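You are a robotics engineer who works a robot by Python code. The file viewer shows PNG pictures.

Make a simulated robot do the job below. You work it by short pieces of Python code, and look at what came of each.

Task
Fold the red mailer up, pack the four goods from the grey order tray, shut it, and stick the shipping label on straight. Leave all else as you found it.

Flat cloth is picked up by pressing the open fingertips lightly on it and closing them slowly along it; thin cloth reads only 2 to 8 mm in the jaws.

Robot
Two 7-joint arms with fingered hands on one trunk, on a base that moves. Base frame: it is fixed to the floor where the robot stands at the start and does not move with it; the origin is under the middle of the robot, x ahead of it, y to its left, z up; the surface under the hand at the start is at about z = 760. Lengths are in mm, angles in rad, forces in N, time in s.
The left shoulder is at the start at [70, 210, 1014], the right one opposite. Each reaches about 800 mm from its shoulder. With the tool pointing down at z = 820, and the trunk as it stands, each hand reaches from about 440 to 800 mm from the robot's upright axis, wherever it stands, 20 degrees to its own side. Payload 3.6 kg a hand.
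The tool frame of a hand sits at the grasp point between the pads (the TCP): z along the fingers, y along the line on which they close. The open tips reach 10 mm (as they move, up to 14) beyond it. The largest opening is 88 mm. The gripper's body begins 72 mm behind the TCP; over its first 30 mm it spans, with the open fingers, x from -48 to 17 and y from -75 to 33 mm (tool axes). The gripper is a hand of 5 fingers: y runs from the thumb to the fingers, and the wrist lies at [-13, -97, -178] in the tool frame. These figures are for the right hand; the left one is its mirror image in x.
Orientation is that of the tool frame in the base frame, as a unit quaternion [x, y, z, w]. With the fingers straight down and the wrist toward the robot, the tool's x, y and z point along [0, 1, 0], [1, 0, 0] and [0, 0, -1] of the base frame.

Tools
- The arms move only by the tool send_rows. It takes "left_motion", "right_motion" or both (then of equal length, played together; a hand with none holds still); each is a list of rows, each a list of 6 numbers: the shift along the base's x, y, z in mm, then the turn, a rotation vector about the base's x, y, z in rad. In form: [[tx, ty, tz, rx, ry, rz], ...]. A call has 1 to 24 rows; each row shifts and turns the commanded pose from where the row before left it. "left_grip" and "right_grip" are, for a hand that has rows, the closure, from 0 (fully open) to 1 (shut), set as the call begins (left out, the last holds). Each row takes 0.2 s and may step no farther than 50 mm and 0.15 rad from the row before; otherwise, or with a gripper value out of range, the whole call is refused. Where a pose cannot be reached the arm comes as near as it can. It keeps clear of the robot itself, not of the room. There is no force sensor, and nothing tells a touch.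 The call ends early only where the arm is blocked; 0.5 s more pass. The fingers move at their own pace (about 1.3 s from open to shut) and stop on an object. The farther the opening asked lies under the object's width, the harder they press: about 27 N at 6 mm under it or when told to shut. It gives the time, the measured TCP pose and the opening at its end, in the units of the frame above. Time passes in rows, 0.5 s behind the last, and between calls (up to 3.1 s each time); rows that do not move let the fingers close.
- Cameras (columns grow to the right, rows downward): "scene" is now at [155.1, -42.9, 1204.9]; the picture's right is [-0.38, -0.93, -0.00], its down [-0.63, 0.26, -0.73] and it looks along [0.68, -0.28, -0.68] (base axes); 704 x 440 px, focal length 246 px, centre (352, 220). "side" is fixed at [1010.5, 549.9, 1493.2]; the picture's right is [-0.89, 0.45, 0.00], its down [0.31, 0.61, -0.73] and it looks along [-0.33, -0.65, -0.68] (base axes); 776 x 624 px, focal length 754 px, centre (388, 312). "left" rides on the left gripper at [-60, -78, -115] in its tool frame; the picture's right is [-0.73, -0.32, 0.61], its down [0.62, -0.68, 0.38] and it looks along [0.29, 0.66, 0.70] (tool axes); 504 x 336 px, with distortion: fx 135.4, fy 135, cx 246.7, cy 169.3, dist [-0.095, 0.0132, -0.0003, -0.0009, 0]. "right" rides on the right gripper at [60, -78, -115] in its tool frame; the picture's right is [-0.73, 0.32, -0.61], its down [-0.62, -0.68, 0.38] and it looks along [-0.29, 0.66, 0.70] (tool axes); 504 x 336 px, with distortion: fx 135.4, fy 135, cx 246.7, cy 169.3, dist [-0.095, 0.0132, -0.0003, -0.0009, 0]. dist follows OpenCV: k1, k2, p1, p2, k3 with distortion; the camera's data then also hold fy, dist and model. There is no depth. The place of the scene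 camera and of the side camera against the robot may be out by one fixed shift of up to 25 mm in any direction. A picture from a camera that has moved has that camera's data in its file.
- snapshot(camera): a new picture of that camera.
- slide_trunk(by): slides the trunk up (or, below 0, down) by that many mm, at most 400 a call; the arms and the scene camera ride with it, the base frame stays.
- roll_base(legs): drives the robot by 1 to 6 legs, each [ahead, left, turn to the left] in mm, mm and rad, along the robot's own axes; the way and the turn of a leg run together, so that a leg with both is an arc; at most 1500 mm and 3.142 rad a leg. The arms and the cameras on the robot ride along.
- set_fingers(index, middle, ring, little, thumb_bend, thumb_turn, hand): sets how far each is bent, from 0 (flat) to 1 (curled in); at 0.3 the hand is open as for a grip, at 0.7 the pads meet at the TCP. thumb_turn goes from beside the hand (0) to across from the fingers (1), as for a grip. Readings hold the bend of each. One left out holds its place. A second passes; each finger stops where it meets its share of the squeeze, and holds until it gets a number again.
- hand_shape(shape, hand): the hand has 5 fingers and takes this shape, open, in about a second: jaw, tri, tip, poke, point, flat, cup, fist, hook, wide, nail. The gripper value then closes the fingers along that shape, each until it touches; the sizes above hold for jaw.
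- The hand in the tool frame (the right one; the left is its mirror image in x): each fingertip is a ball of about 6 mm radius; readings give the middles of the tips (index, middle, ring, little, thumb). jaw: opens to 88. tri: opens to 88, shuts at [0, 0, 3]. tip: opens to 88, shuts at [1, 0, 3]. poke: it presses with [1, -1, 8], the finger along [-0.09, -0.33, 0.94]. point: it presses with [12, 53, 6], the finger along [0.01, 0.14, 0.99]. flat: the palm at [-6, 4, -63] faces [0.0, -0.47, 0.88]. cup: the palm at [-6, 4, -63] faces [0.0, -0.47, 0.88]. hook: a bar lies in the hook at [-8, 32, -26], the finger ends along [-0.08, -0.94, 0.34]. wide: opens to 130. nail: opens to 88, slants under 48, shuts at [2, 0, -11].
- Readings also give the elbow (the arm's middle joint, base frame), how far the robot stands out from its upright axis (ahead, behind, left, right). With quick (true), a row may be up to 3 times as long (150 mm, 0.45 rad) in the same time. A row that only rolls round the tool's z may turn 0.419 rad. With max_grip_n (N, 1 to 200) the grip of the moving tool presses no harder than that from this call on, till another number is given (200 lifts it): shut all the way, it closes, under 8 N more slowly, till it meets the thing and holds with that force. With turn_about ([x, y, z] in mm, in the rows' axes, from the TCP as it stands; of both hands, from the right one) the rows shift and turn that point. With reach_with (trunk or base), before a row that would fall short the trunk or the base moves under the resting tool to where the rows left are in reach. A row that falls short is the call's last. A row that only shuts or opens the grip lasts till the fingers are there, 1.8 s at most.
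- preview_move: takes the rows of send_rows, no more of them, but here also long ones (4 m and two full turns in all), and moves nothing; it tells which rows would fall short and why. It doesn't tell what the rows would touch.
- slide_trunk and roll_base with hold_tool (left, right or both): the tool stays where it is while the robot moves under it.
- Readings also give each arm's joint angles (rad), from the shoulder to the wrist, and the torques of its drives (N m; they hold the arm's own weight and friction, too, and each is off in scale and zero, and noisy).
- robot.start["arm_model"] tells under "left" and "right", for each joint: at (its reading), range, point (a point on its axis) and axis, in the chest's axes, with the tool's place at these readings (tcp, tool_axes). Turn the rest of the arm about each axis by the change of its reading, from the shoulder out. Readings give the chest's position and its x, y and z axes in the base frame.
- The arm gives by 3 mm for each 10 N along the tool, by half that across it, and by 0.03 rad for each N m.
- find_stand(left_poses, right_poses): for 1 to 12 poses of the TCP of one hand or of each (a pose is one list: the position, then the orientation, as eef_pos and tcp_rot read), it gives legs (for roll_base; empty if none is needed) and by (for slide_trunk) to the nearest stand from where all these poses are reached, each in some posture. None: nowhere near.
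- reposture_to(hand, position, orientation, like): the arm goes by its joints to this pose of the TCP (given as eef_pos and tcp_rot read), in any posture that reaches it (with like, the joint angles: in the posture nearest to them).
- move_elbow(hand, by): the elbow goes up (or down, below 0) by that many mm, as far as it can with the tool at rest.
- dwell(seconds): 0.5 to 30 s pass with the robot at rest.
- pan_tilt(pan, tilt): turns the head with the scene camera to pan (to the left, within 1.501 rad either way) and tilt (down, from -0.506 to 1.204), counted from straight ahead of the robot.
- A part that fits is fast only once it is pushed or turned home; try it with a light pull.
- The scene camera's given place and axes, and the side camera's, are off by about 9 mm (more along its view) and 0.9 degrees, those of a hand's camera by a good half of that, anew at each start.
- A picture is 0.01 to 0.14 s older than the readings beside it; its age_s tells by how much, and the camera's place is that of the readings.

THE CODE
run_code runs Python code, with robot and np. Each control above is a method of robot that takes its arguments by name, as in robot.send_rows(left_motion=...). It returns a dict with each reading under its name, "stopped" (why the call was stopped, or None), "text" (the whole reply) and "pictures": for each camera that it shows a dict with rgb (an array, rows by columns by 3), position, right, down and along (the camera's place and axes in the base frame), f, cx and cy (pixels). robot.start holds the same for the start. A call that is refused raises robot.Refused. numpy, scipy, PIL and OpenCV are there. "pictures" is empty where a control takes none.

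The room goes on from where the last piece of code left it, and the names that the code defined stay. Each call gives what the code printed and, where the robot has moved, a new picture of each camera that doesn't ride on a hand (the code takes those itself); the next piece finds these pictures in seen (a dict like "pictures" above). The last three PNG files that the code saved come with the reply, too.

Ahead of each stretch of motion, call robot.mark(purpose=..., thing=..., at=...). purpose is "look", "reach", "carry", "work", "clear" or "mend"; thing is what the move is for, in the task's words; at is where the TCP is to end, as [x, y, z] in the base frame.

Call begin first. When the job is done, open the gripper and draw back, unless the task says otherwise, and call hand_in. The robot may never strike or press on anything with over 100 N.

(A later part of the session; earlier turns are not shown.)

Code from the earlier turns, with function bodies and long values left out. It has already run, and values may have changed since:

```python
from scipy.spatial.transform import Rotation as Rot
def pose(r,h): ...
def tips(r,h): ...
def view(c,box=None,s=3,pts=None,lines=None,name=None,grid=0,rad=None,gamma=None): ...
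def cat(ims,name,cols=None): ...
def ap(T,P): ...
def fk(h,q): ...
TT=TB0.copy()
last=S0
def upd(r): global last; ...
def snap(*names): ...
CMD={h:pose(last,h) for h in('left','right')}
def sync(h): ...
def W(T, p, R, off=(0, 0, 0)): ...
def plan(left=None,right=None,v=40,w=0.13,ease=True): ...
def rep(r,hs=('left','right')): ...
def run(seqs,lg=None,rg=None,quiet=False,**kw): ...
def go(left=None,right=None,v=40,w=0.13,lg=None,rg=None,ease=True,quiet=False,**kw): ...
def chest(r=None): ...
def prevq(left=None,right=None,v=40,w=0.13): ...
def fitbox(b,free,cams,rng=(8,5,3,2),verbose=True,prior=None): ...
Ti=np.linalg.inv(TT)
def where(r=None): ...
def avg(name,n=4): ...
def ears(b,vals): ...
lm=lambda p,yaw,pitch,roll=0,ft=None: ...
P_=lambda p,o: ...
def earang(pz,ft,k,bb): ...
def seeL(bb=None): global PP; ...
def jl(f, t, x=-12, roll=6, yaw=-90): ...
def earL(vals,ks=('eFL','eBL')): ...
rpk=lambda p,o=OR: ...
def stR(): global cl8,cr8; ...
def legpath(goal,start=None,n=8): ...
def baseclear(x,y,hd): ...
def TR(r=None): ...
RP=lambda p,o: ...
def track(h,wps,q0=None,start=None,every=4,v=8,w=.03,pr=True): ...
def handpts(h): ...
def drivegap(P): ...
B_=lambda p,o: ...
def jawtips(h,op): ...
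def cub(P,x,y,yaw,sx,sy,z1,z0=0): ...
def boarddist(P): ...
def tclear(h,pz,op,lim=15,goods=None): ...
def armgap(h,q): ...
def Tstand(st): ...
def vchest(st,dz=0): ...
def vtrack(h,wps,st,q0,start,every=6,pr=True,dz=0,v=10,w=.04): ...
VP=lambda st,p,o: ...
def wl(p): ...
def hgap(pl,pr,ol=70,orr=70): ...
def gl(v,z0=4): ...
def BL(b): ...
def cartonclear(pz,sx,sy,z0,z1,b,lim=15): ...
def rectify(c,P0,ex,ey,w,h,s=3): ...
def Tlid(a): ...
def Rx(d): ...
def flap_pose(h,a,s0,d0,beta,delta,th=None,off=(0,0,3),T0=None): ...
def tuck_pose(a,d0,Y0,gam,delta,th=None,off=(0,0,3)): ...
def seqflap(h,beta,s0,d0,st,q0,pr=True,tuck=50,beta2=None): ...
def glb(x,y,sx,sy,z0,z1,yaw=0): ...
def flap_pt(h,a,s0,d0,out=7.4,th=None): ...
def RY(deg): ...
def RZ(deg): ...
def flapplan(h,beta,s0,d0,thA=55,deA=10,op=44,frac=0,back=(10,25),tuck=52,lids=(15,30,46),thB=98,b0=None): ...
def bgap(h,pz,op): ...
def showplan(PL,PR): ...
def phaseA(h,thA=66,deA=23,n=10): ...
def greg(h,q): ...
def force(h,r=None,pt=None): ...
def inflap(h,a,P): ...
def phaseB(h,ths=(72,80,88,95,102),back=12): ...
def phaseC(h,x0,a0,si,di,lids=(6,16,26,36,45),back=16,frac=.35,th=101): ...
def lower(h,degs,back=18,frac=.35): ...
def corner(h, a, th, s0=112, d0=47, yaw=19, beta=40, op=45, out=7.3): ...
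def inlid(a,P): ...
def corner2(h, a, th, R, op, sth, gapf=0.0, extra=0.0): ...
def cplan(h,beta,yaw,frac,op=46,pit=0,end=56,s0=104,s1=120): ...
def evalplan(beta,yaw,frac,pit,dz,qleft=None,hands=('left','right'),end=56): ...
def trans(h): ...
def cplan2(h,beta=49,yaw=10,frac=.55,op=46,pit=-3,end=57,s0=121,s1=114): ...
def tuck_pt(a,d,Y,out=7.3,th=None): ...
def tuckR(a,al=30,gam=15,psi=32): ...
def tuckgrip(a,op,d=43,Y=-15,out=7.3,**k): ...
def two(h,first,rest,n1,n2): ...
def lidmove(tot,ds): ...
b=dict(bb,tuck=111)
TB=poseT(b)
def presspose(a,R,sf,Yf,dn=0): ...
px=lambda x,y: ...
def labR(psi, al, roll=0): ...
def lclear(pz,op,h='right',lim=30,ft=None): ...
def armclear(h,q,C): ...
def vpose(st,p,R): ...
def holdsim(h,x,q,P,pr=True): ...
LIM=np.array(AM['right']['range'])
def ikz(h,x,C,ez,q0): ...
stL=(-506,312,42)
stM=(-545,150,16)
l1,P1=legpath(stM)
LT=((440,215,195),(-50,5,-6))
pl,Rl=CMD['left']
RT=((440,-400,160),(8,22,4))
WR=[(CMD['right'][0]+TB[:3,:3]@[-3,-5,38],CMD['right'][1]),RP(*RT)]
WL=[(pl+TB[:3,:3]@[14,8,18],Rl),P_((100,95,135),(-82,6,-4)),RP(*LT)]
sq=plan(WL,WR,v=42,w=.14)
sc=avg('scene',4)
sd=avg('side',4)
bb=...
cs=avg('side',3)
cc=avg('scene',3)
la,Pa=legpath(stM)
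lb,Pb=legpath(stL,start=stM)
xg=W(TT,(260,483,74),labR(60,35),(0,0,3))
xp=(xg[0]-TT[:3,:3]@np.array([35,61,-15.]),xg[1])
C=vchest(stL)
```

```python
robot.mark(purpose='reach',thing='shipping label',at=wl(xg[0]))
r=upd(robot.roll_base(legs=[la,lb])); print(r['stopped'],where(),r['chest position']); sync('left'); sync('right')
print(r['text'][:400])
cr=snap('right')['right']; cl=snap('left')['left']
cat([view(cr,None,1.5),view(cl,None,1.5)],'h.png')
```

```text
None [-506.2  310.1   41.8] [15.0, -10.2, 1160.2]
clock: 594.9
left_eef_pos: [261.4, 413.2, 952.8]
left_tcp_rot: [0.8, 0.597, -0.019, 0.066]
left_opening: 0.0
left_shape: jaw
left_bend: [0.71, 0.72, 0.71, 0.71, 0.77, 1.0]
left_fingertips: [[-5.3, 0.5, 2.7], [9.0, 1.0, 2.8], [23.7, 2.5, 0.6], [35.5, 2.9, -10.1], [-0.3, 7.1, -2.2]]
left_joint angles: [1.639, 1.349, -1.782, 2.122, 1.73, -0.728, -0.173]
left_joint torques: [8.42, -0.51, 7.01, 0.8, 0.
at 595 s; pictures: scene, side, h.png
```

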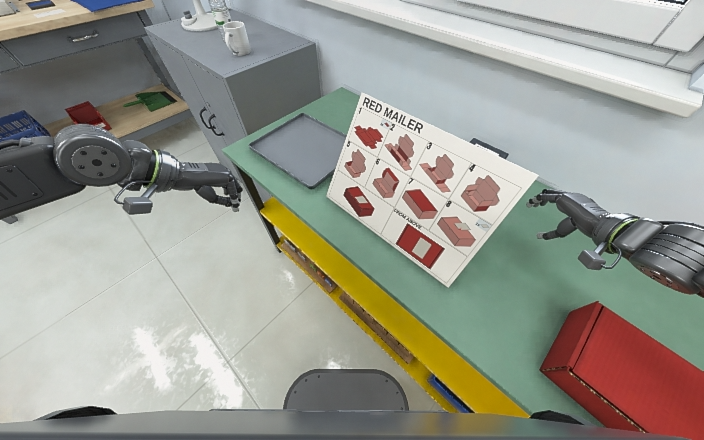

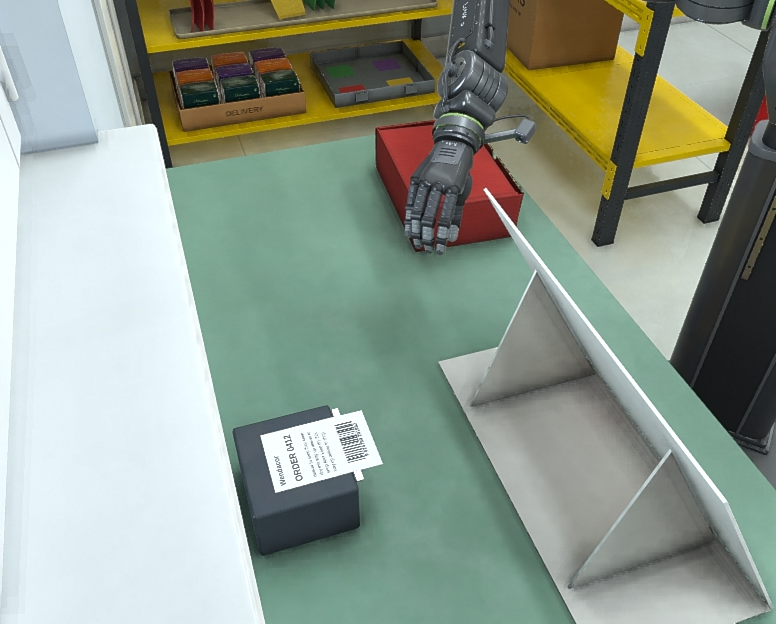

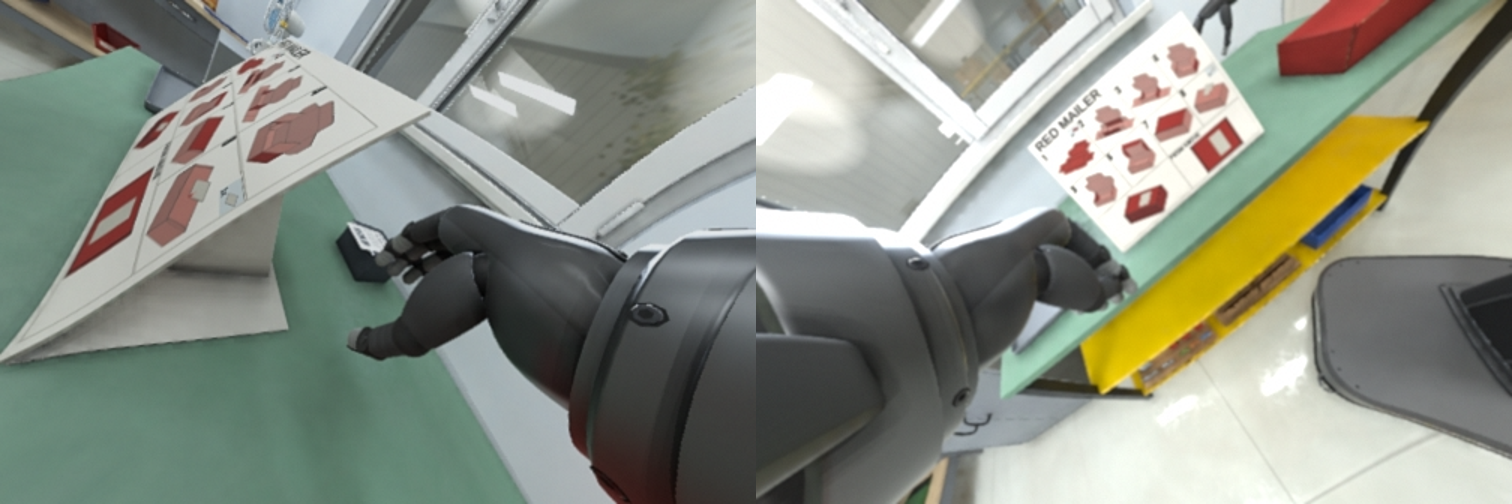

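```python
C=chest(); q0=np.array(last['right_joint angles'])
print('now',np.round(ap(Ti,CMD['right'][0])))
def jpath(h,qa,qb,C,op,n=9):
    for s in np.linspace(0,1,n):
        q=qa+(qb-qa)*s; pp,RR,pts,_=fk(h,q); pz=(ap(C,pp),C[:3,:3]@RR)
        print(round(s,2),np.round(ap(Ti,pz[0])),armclear(h,q,C),'|',lclear(pz,op,h,60))
for al in (35,30):
  xg=W(TT,(260,483,74),labR(60,al),(0,0,3)); xp=(xg[0]-TT[:3,:3]@np.array([38,66,-12.]),xg[1])
  qp,e=ikz('right',xp,C,265,np.array([0.56,1.06,-1.03,1.16,0.81,0.61,0.41])); print(al,np.round(qp,2),e)
  jpath('right',q0,qp,C,88)
  qg,e=ikz('right',xg,C,265,qp); print(np.round(qg,2),e,armclear('right',qg,C),lclear(xg,30,lim=50))
```

```text
now [ 90. 307. 160.]
35 [ 0.57  1.07 -1.06  1.16  0.84  0.62  0.4 ] 1.7974610411086064e-13
0.0 [ 89. 306. 162.] elb [-144.  -56.  396.] board 144 box 155 | board:index 48
0.12 [116. 322. 162.] elb [-120.  -39.  398.] board 127 box 151 | board:palm 51
0.25 [140. 343. 161.] elb [-99. -20. 394.] board 111 box 146 | board:palm 56
0.38 [160. 365. 158.] elb [-81.  -1. 383.] board 98 box 139 | 
0.5 [176. 387. 153.] elb [-67.  19. 367.] board 90 box 131 | board:cam 51
0.62 [191. 406. 144.] elb [-58.  37. 346.] board 89 box 117 | board:cam 51
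0.75 [203. 418. 131.] elb [-55.  54. 321.] board 95 box 97 | 
0.88 [213. 422. 112.] elb [-56.  69. 294.] board 106 box 71 | 
1.0 [221. 415.  88.] elb [-64.  81. 265.] board 117 box 41 | bench:thumb 37 | disp:ring 57 | bar:middle 55
[ 0.94  0.81 -1.55  0.75  1.01  0.74  0.48] 3.620557263118241e-13 elb [-38. 177. 265.] board 68 box 93 bench:wristj 46 | disp:middle 12 | bar:middle 11
30 [ 0.65  1.04 -1.22  1.09  0.98  0.78  0.33] 2.374579800592447e-13
0.0 [ 89. 306. 162.] elb [-144.  -56.  396.] board 144 box 155 | board:index 48
0.12 [115. 323. 159.] elb [-120.  -39.  397.] board 128 box 147 | board:palm 51
0.25 [138. 343. 155.] elb [-98. -19. 392.] board 113 box 138 | board:palm 59
0.38 [158. 365. 151.] elb [-80.   1. 382.] board 103 box 128 | 
0.5 [175. 386. 145.] elb [-66.  21. 366.] board 98 box 118 | board:cam 57
0.62 [190. 404. 137.] elb [-56.  41. 345.] board 99 box 103 | board:cam 59
0.75 [203. 416. 125.] elb [-51.  60. 321.] board 105 box 84 | 
0.88 [213. 420. 109.] elb [-52.  77. 294.] board 113 box 60 | bench:thumb 58
1.0 [221. 415.  87.] elb [-59.  92. 265.] board 120 box 33 | bench:thumb 34 | bar:middle 59
[ 1.02  0.74 -1.87  0.63  1.3   0.95  0.44] 4.685035553976578e-13 elb [-37. 201. 265.] board 61 box 95 strut:cam 48 | bench:wristj 28 | disp:middle 14 | bar:middle 12
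at 595 s; pictures: none, as the robot has not moved
```

```python
AL=33
xg=W(TT,(260,483,74),labR(60,AL),(0,0,3)); xp=(xg[0]-TT[:3,:3]@np.array([40,68,-14.]),xg[1])
qp,e=ikz('right',xp,C,278,np.array([0.56,1.06,-1.03,1.16,0.81,0.61,0.41])); print(np.round(qp,2),e,armclear('right',qp,C))
robot.mark(purpose='reach',thing='shipping label',at=wl(xg[0]))
r=upd(robot.hand_shape(shape='tri',hand='right')); print(r['right_fingertips'],r['right_bend'])
r=upd(robot.reposture_to(hand='right',position=wl(xp[0]),orientation=[float(v) for v in Rot.from_matrix(xp[1]).as_quat()],like=[float(v) for v in qp]))
print(r['stopped'],np.round(ap(Ti,pose(r,'right')[0]),1),r['right_joint angles'],r['chest position'],np.round(ap(Ti,r['right_elbow'])))
CMD['right']=xp; rep(r,['right'])
cr=avg('right',4); cs=avg('side',4)
LAB=lambda x0=250,x1=365,y0=463,y1=541,z=74: ap(TT,np.array([[x0,y0,z],[x1,y0,z],[x1,y1,z],[x0,y1,z],[x0,y0,z]],float))
view(cr,None,2.5,lines=[LAB()],name='r.png',grid=20)
```

```text
[ 0.69  1.09 -1.29  1.16  1.03  0.73  0.31] 3.5153537444070513e-13 elb [-56.  84. 278.] board 119 box 40
[[7.5, 48.6, 2.8], [-6.9, 49.1, 3.4], [-20.4, -5.3, -45.6], [-30.7, -8.1, -48.3], [0.1, -48.8, 1.1]] [0.3, 0.31, 0.94, 0.93, 0.33, 0.98]
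None [218.7 412.2  90.4] [0.679, 1.098, -1.269, 1.176, 1.023, 0.723, 0.302] [15.8, -9.7, 1159.8] [-58.  81. 276.]
right tcp(box) [219.65 420.07  90.39] err [-0.02 -0.58  0.76] rot err [0. 0. 0.] open 82.8 q [0.679, 1.098, -1.269, 1.176, 1.023, 0.723, 0.302] tau [8.29, 9.18, 4.5, 0.26, 0.14, 0.92, 0.1]
at 598 s; pictures: scene, side, r.png
```

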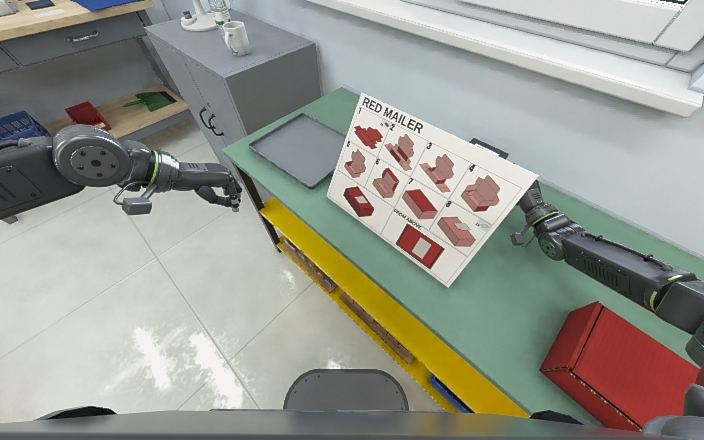

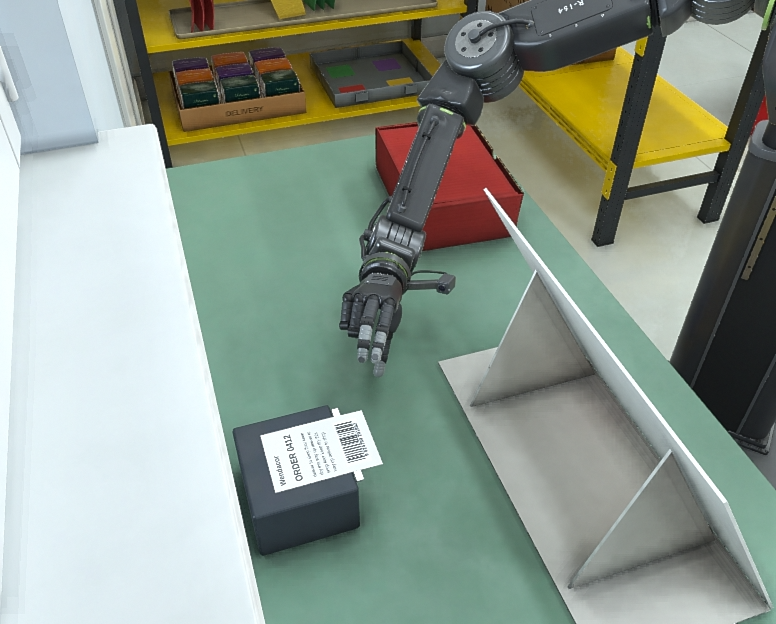

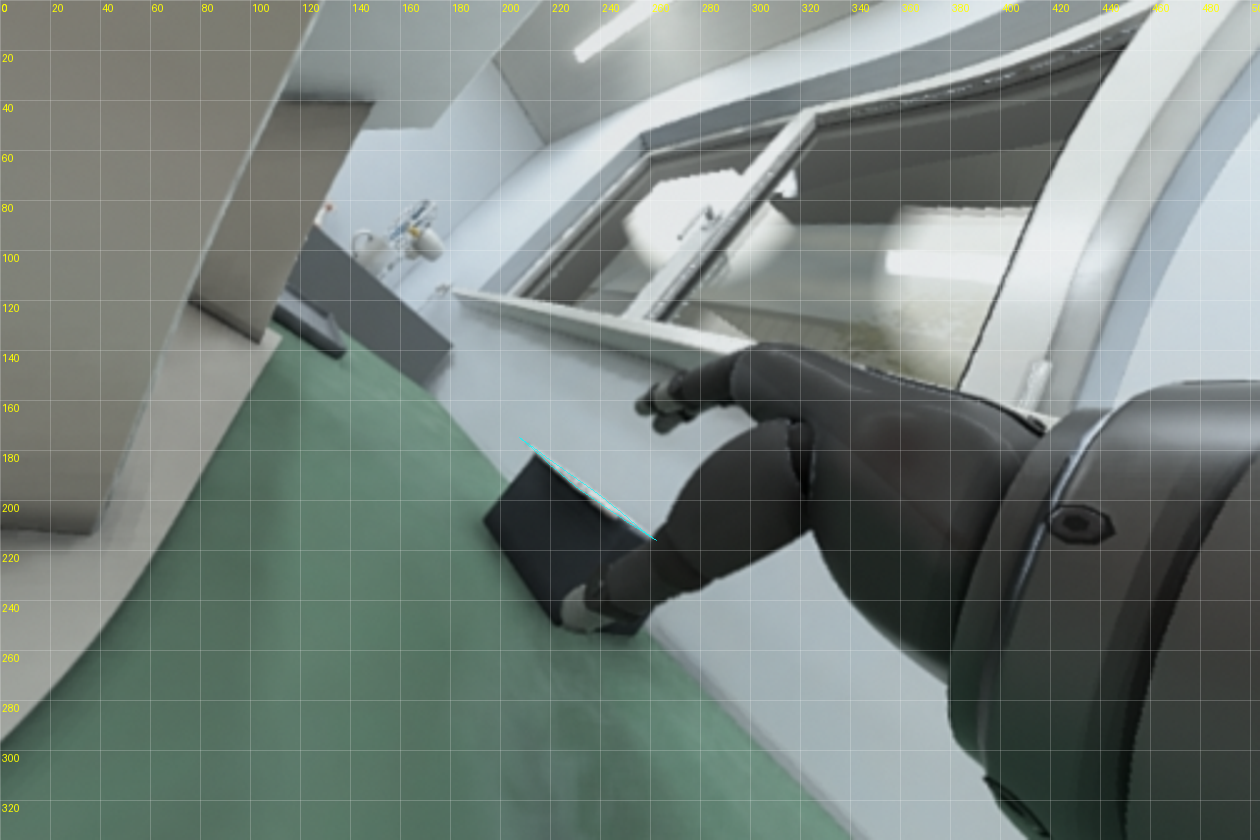

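```python
tp=tips(last,'right')
def cubl(x0,x1,y0,y1,z0,z1):
    P=lambda z: np.array([[x0,y0,z],[x1,y0,z],[x1,y1,z],[x0,y1,z],[x0,y0,z]],float)
    return [ap(TT,P(z0)),ap(TT,P(z1))]+[ap(TT,np.array([[x,y,z0],[x,y,z1]],float)) for x in(x0,x1) for y in(y0,y1)]
a=view(cr,(180,150,290,265),8,pts=tp[[0,1,4]],rad=6,lines=[LAB()]+cubl(283,391,444,562,2,73),grid=10)
a2=view(cr,(180,150,290,265),8,grid=10,gamma=.7)
cat([a,a2],'r.png')
view(cs,(220,330,420,560),5,pts=tp[[0,1,4]],rad=6,lines=[LAB()]+cubl(283,391,444,562,2,73),name='s.png',grid=20)
print(ap(Ti,cr['position']))
```

```text
[101.67 330.43  84.87]
at 598 s; pictures: r.png, s.png
```

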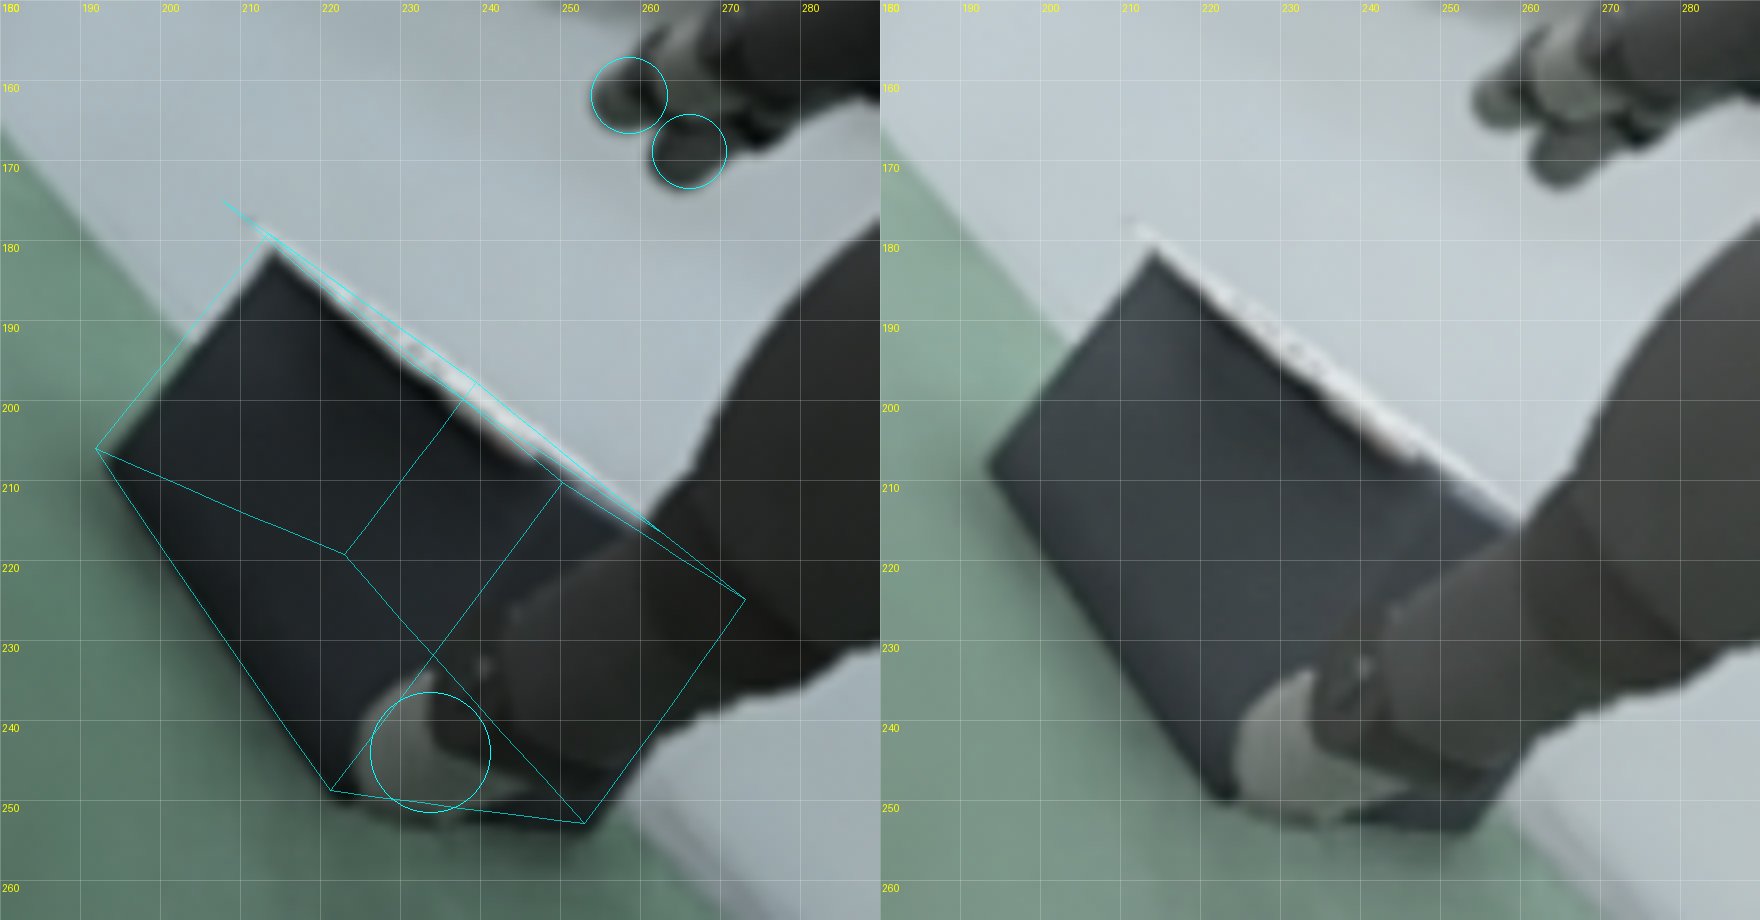

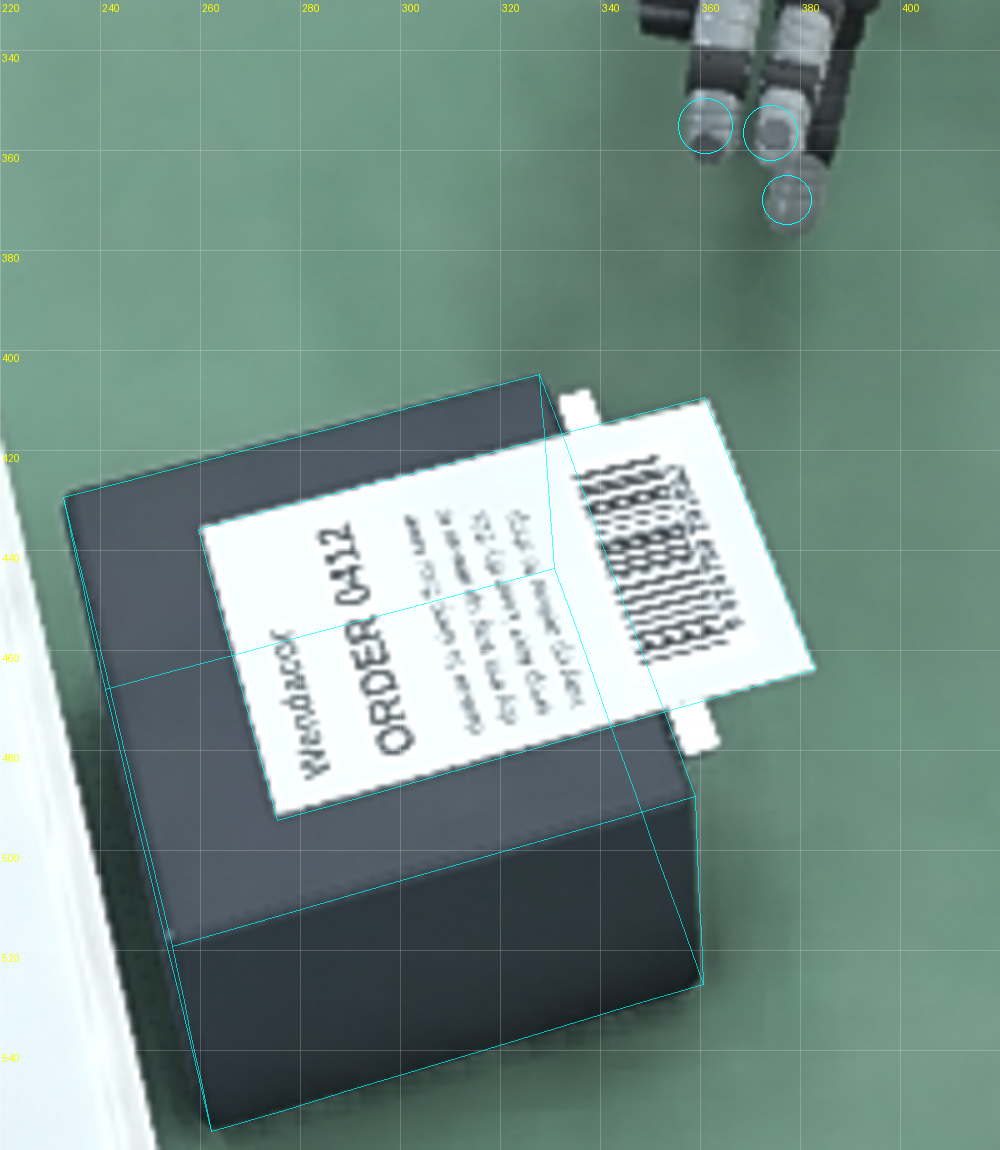

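```python
xg=W(TT,(263,483,73),labR(60,AL),(0,0,3)); xa=(xg[0]-TT[:3,:3]@np.array([19,33,0.]),xg[1])
print(prevq(right=[xa,xg],v=16)); print(track('right',[xa,xg],every=4))
go(right=[xa,xg],v=16,rg=0.66)
print(last['right_fingertips'],last['chest position']); print(np.round(ap(Ti,tips(last,'right')),1),np.round(ap(Ti,last['right_elbow'])))
cr=avg('right',4); cs=avg('side',4); tp=tips(last,'right')
a=view(cr,(190,140,330,265),7,pts=tp[[0,1,4]],rad=6,lines=[LAB(z=73)],grid=10,gamma=.7)
a2=view(cs,(260,350,420,510),5.5,pts=tp[[0,1,4]],rad=6,grid=20)
cat([a,a2],'r.png')
```

```text
7 rows: every row is in reach
0 [ 616. -405.   87.] ep  0 mg 0.69 [ 0.7   1.07 -1.28  1.13  1.    0.72  0.33]
4 [ 643. -398.   77.] ep  0 mg 0.68 [ 0.76  0.95 -1.32  0.96  0.94  0.73  0.4 ]
8 [ 672. -389.   75.] ep  0 mg 0.66 [ 0.84  0.84 -1.36  0.79  0.88  0.75  0.48]
10 [ 686. -385.   75.] ep  0 mg 0.65 [ 0.87  0.77 -1.38  0.68  0.85  0.76  0.53]
(array([ 0.87,  0.77, -1.38,  0.68,  0.85,  0.76,  0.53]), np.float64(0.0), np.float64(0.65))
right tcp(box) [258.36 490.71  74.19] err [ 0.82 -0.93 -0.44] rot err [0. 0. 0.] open 28.8 q [0.859, 0.784, -1.353, 0.705, 0.841, 0.756, 0.524] tau [11.12, 6.43, 3.54, 0.29, 0.33, 0.71, 0.06]
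[[6.8, 20.9, 3.4], [-7.5, 21.2, 3.7], [-21.1, -6.2, -45.5], [-30.8, -5.8, -52.1], [0.2, -21.2, 3.2]] [15.9, -9.4, 1159.8]
[[263.7 495.5  89.9]
 [276.3 488.8  90. ]
 [260.  433.3  93.7]
 [265.8 423.8  97.6]
 [257.9 472.3  54.7]] [-44. 177. 250.]
at 600 s; pictures: scene, side, r.png
```

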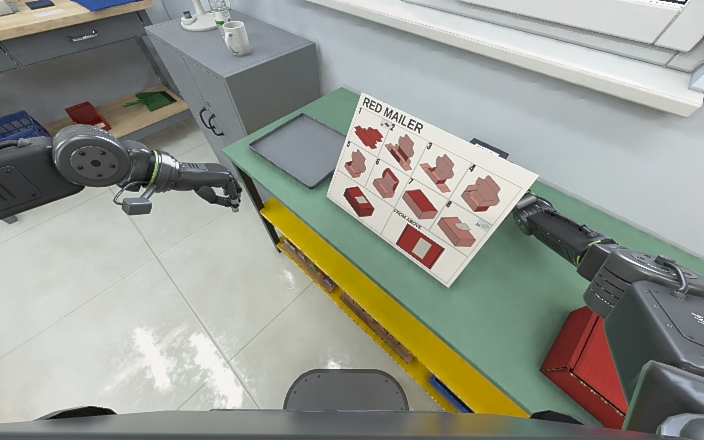

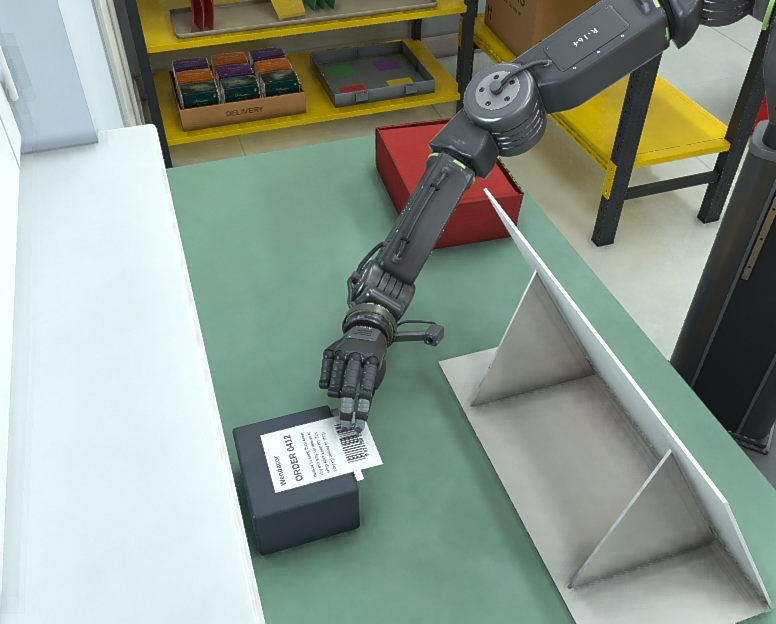

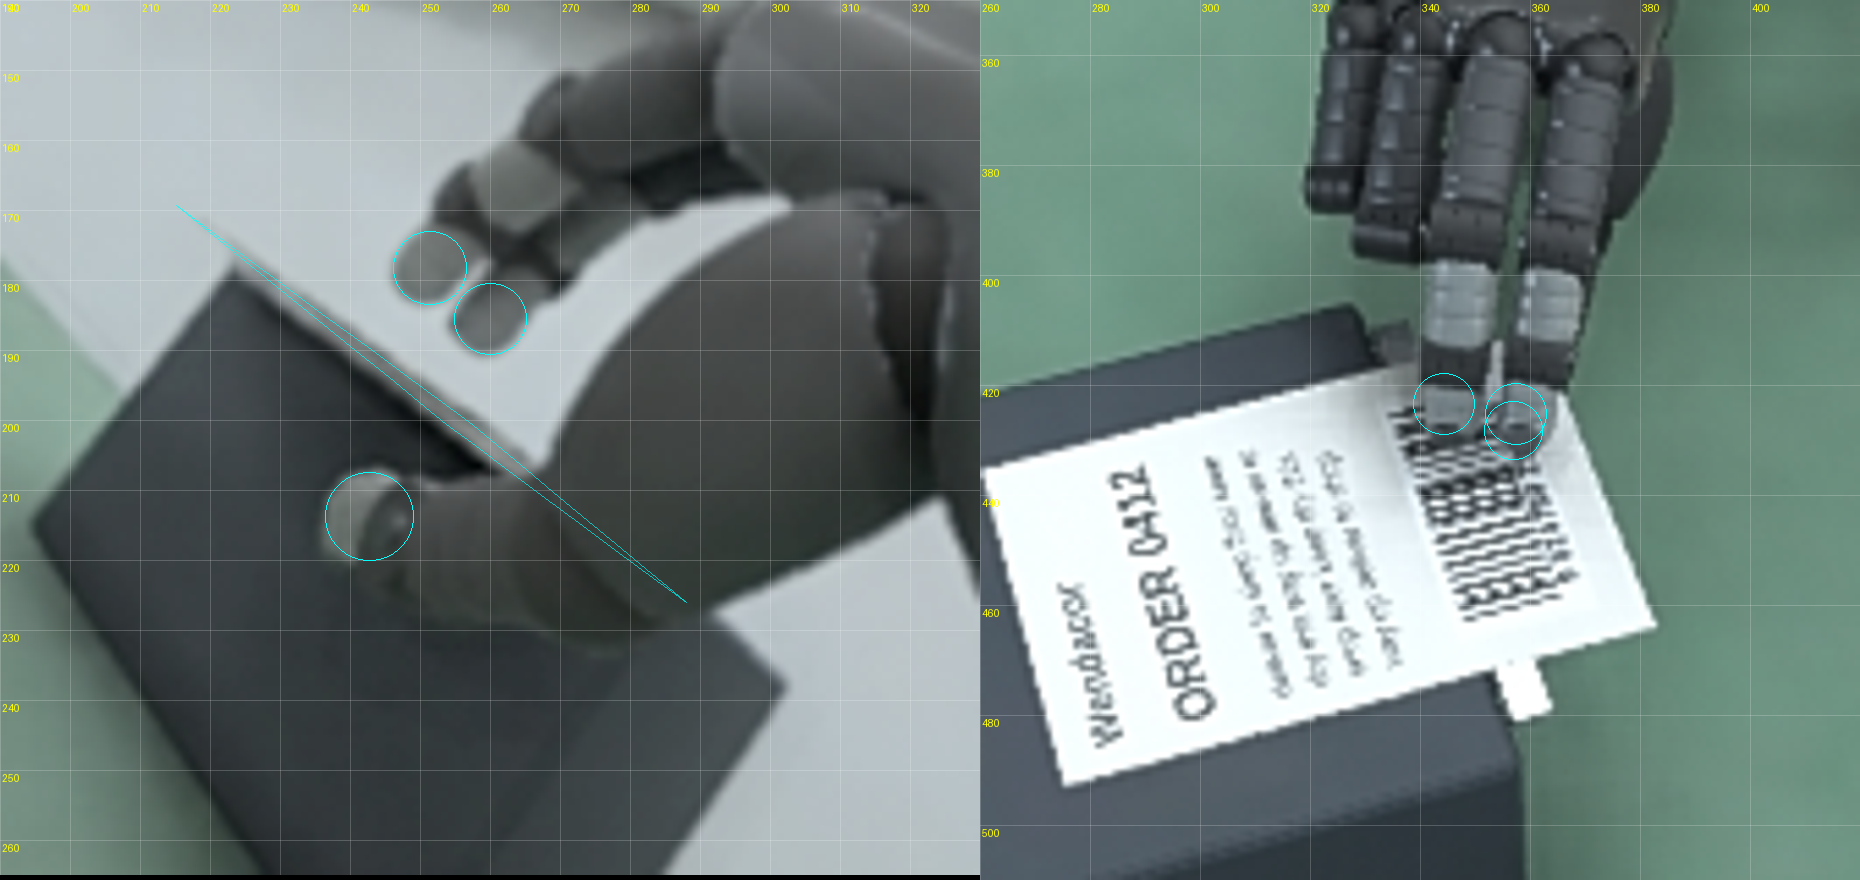

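```python
r=upd(robot.send_rows(right_motion=[[0,0,0,0,0,0]],right_grip=1.0,max_grip_n=12)); rep(r,['right'])
print(last['right_fingertips'],last['right_bend']); print(np.round(ap(Ti,tips(last,'right')),1))
def look(boxr=(190,130,330,255),boxs=(240,350,420,510),lines=None,name='r.png'):
    global cr,cs
    cr=avg('right',4); cs=avg('side',4); tp=tips(last,'right')
    a=view(cr,boxr,880/(boxr[3]-boxr[1]),pts=tp[[0,1,4]],rad=6,lines=lines,grid=10,gamma=.7)
    a2=view(cs,boxs,880/(boxs[3]-boxs[1]),pts=tp[[0,1,4]],rad=6,lines=lines,grid=20)
    cat([a,a2],name)
look(lines=[LAB(z=73.5)])
```

```text
right tcp(box) [258.   490.94  75.69] err [ 0.46 -0.7   1.06] rot err [ 0. -0.  0.] open 0.8 q [0.862, 0.782, -1.353, 0.703, 0.841, 0.757, 0.525] tau [8.33, 6.62, 1.07, -0.84, -0.29, -0.09, 0.06]
[[8.4, 4.5, 3.8], [-6.4, 8.8, 2.8], [-21.7, -6.1, -48.2], [-30.6, -7.2, -53.2], [0.1, -3.0, 0.8]] [0.69, 0.68, 0.96, 0.97, 0.72, 1.0]
[[257.7 489.2  77.4]
 [271.3 483.1  81.6]
 [259.1 431.3  96.7]
 [264.5 422.7  98.4]
 [261.6 479.3  72.7]]
at 601 s; pictures: scene, side, r.png
```

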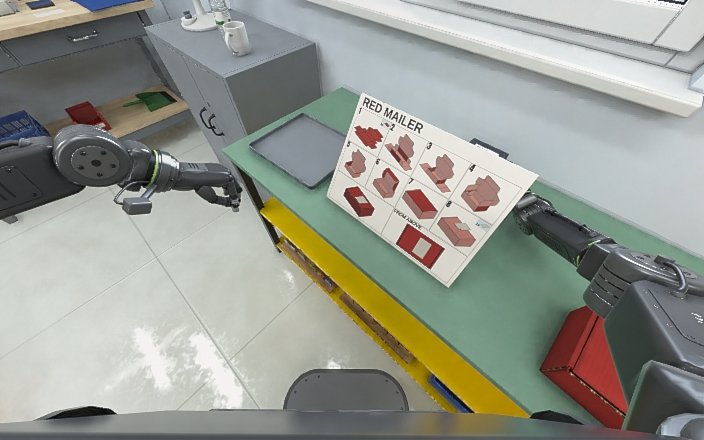

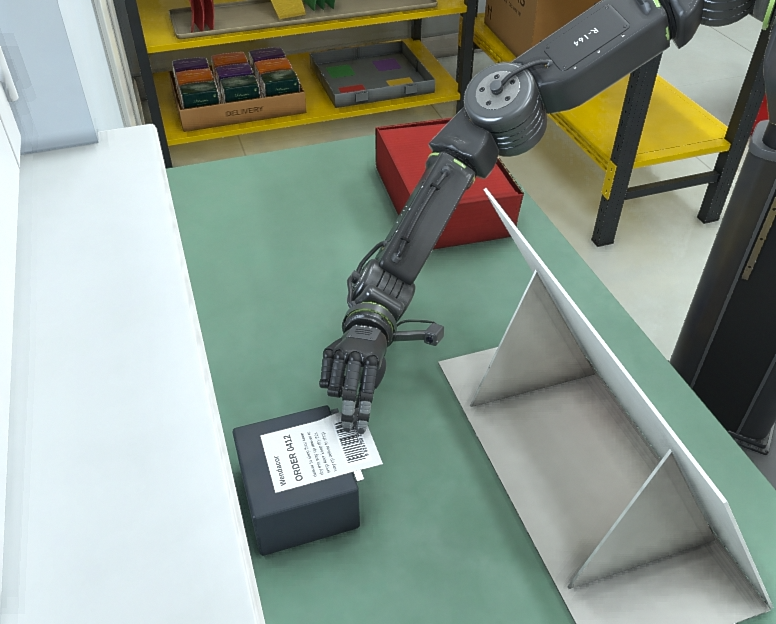

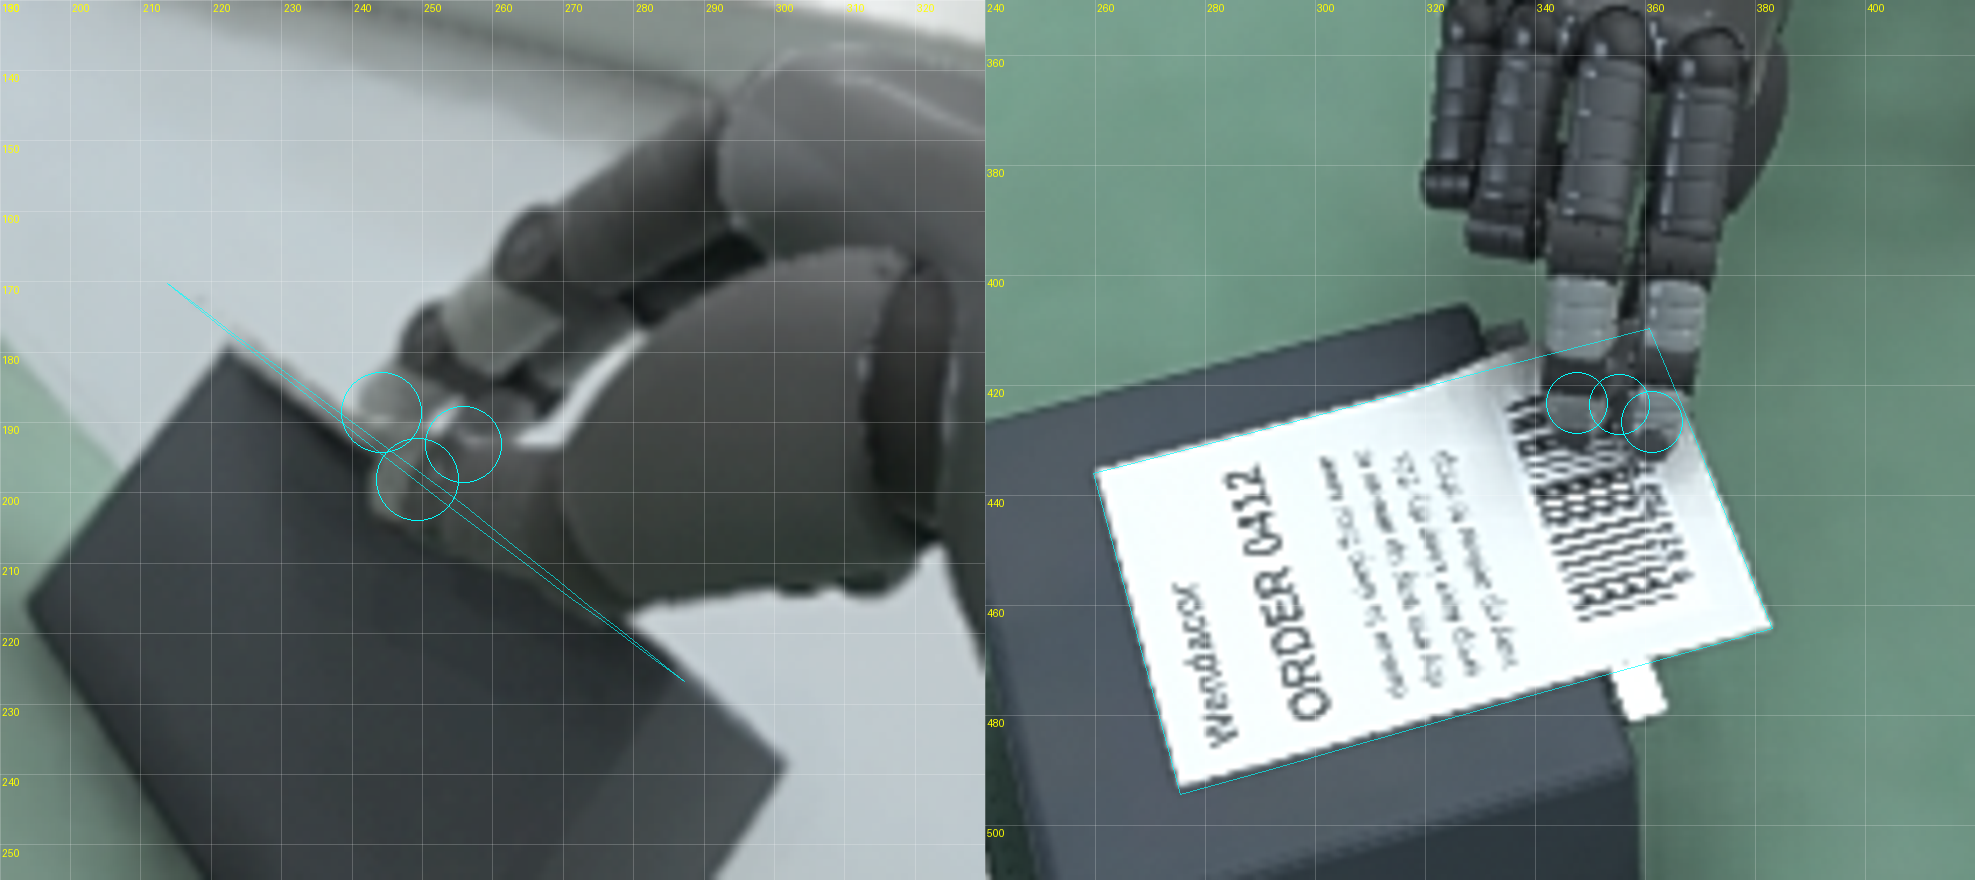

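```python
print(force('right'))
a=view(cr,(215,160,295,225),13,gamma=.6); a2=view(cs,(310,390,390,470),10.5)
cat([a,a2],'r.png')
```

```text
[1.  1.  5.3]
at 601 s; pictures: r.png
```

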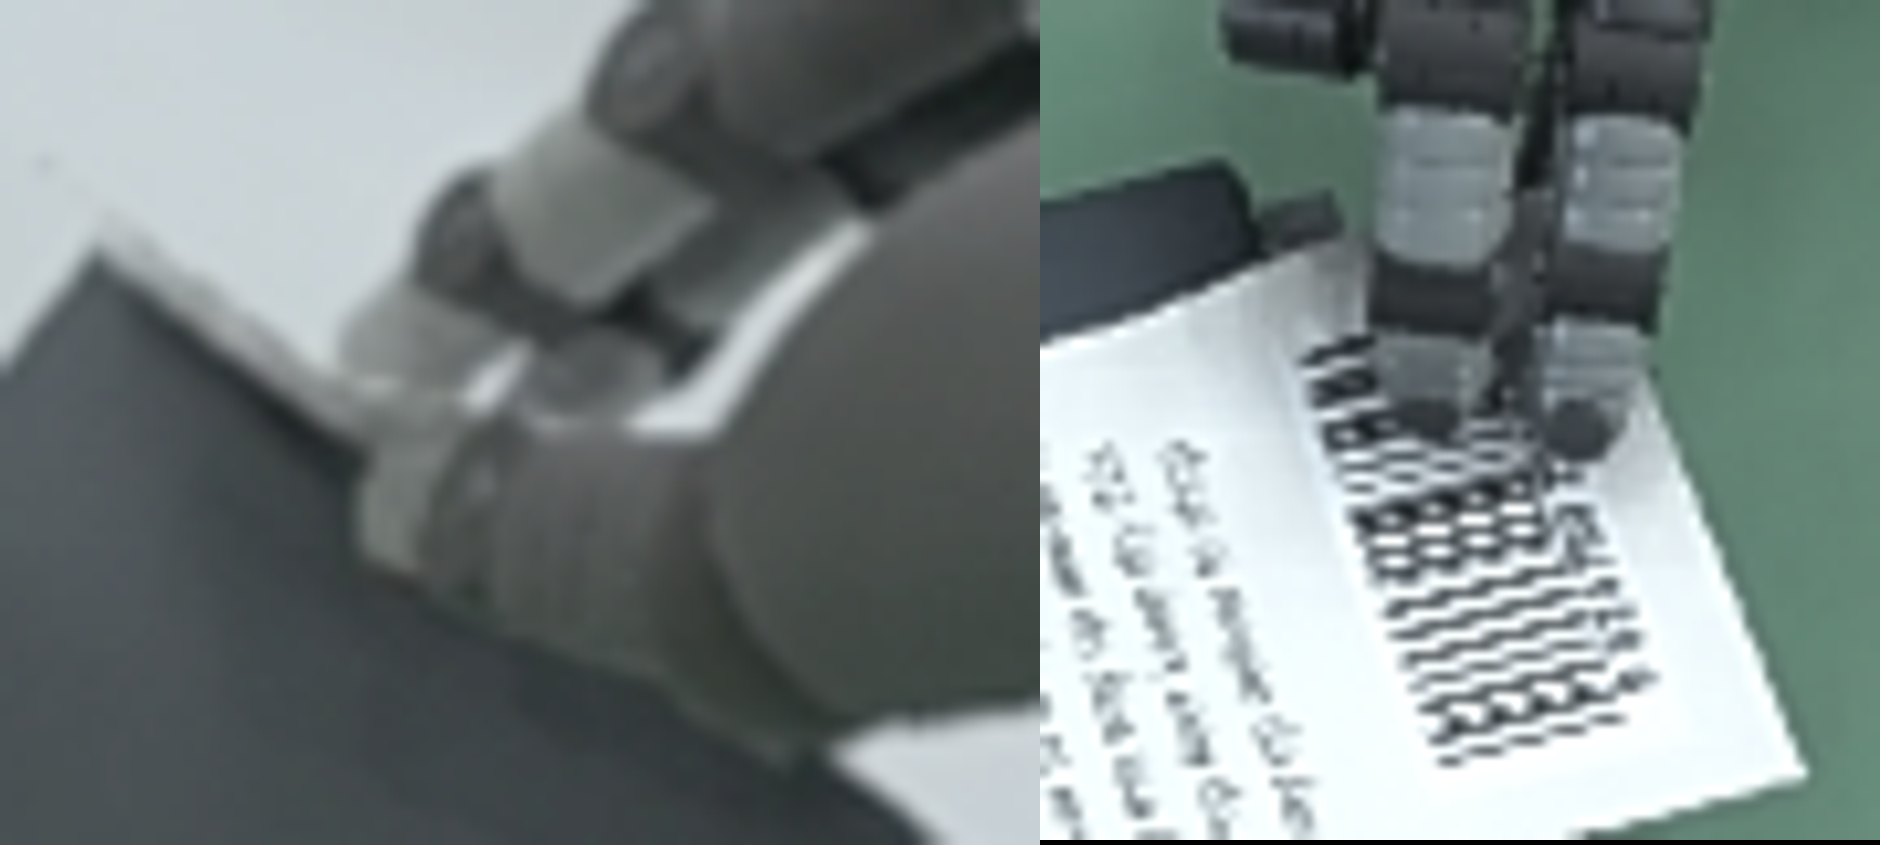

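```python
x1=W(TT,(268,484,95),labR(60,AL),(0,0,3))
robot.mark(purpose='work',thing='shipping label',at=wl(W(TT,(277,485,130),labR(60,AL),(0,0,3))[0]))
go(right=[x1],v=6); print(force('right'),last['right_fingertips'])
cr=avg('right',4); cs=avg('side',4)
cat([view(cr,(190,130,330,270),6.3,gamma=.7,grid=20),view(cs,(240,350,420,510),5.5,lines=[LAB(z=73.5)])],'r.png')
```

```text
right tcp(box) [261.41 492.64  96.79] err [-1.05 -0.37  0.16] rot err [ 0.  0. -0.] open 0.2 q [0.885, 0.833, -1.34, 0.791, 0.84, 0.696, 0.52] tau [11.16, 7.41, 3.72, 0.39, 0.28, 0.75, 0.04]
[-0.2 -0.2  0.3] [[8.0, 3.1, 2.9], [-7.4, 6.9, 3.3], [-21.1, -5.0, -55.1], [-30.6, -5.4, -59.1], [0.1, -3.0, 0.8]]
at 603 s; pictures: scene, side, r.png
```

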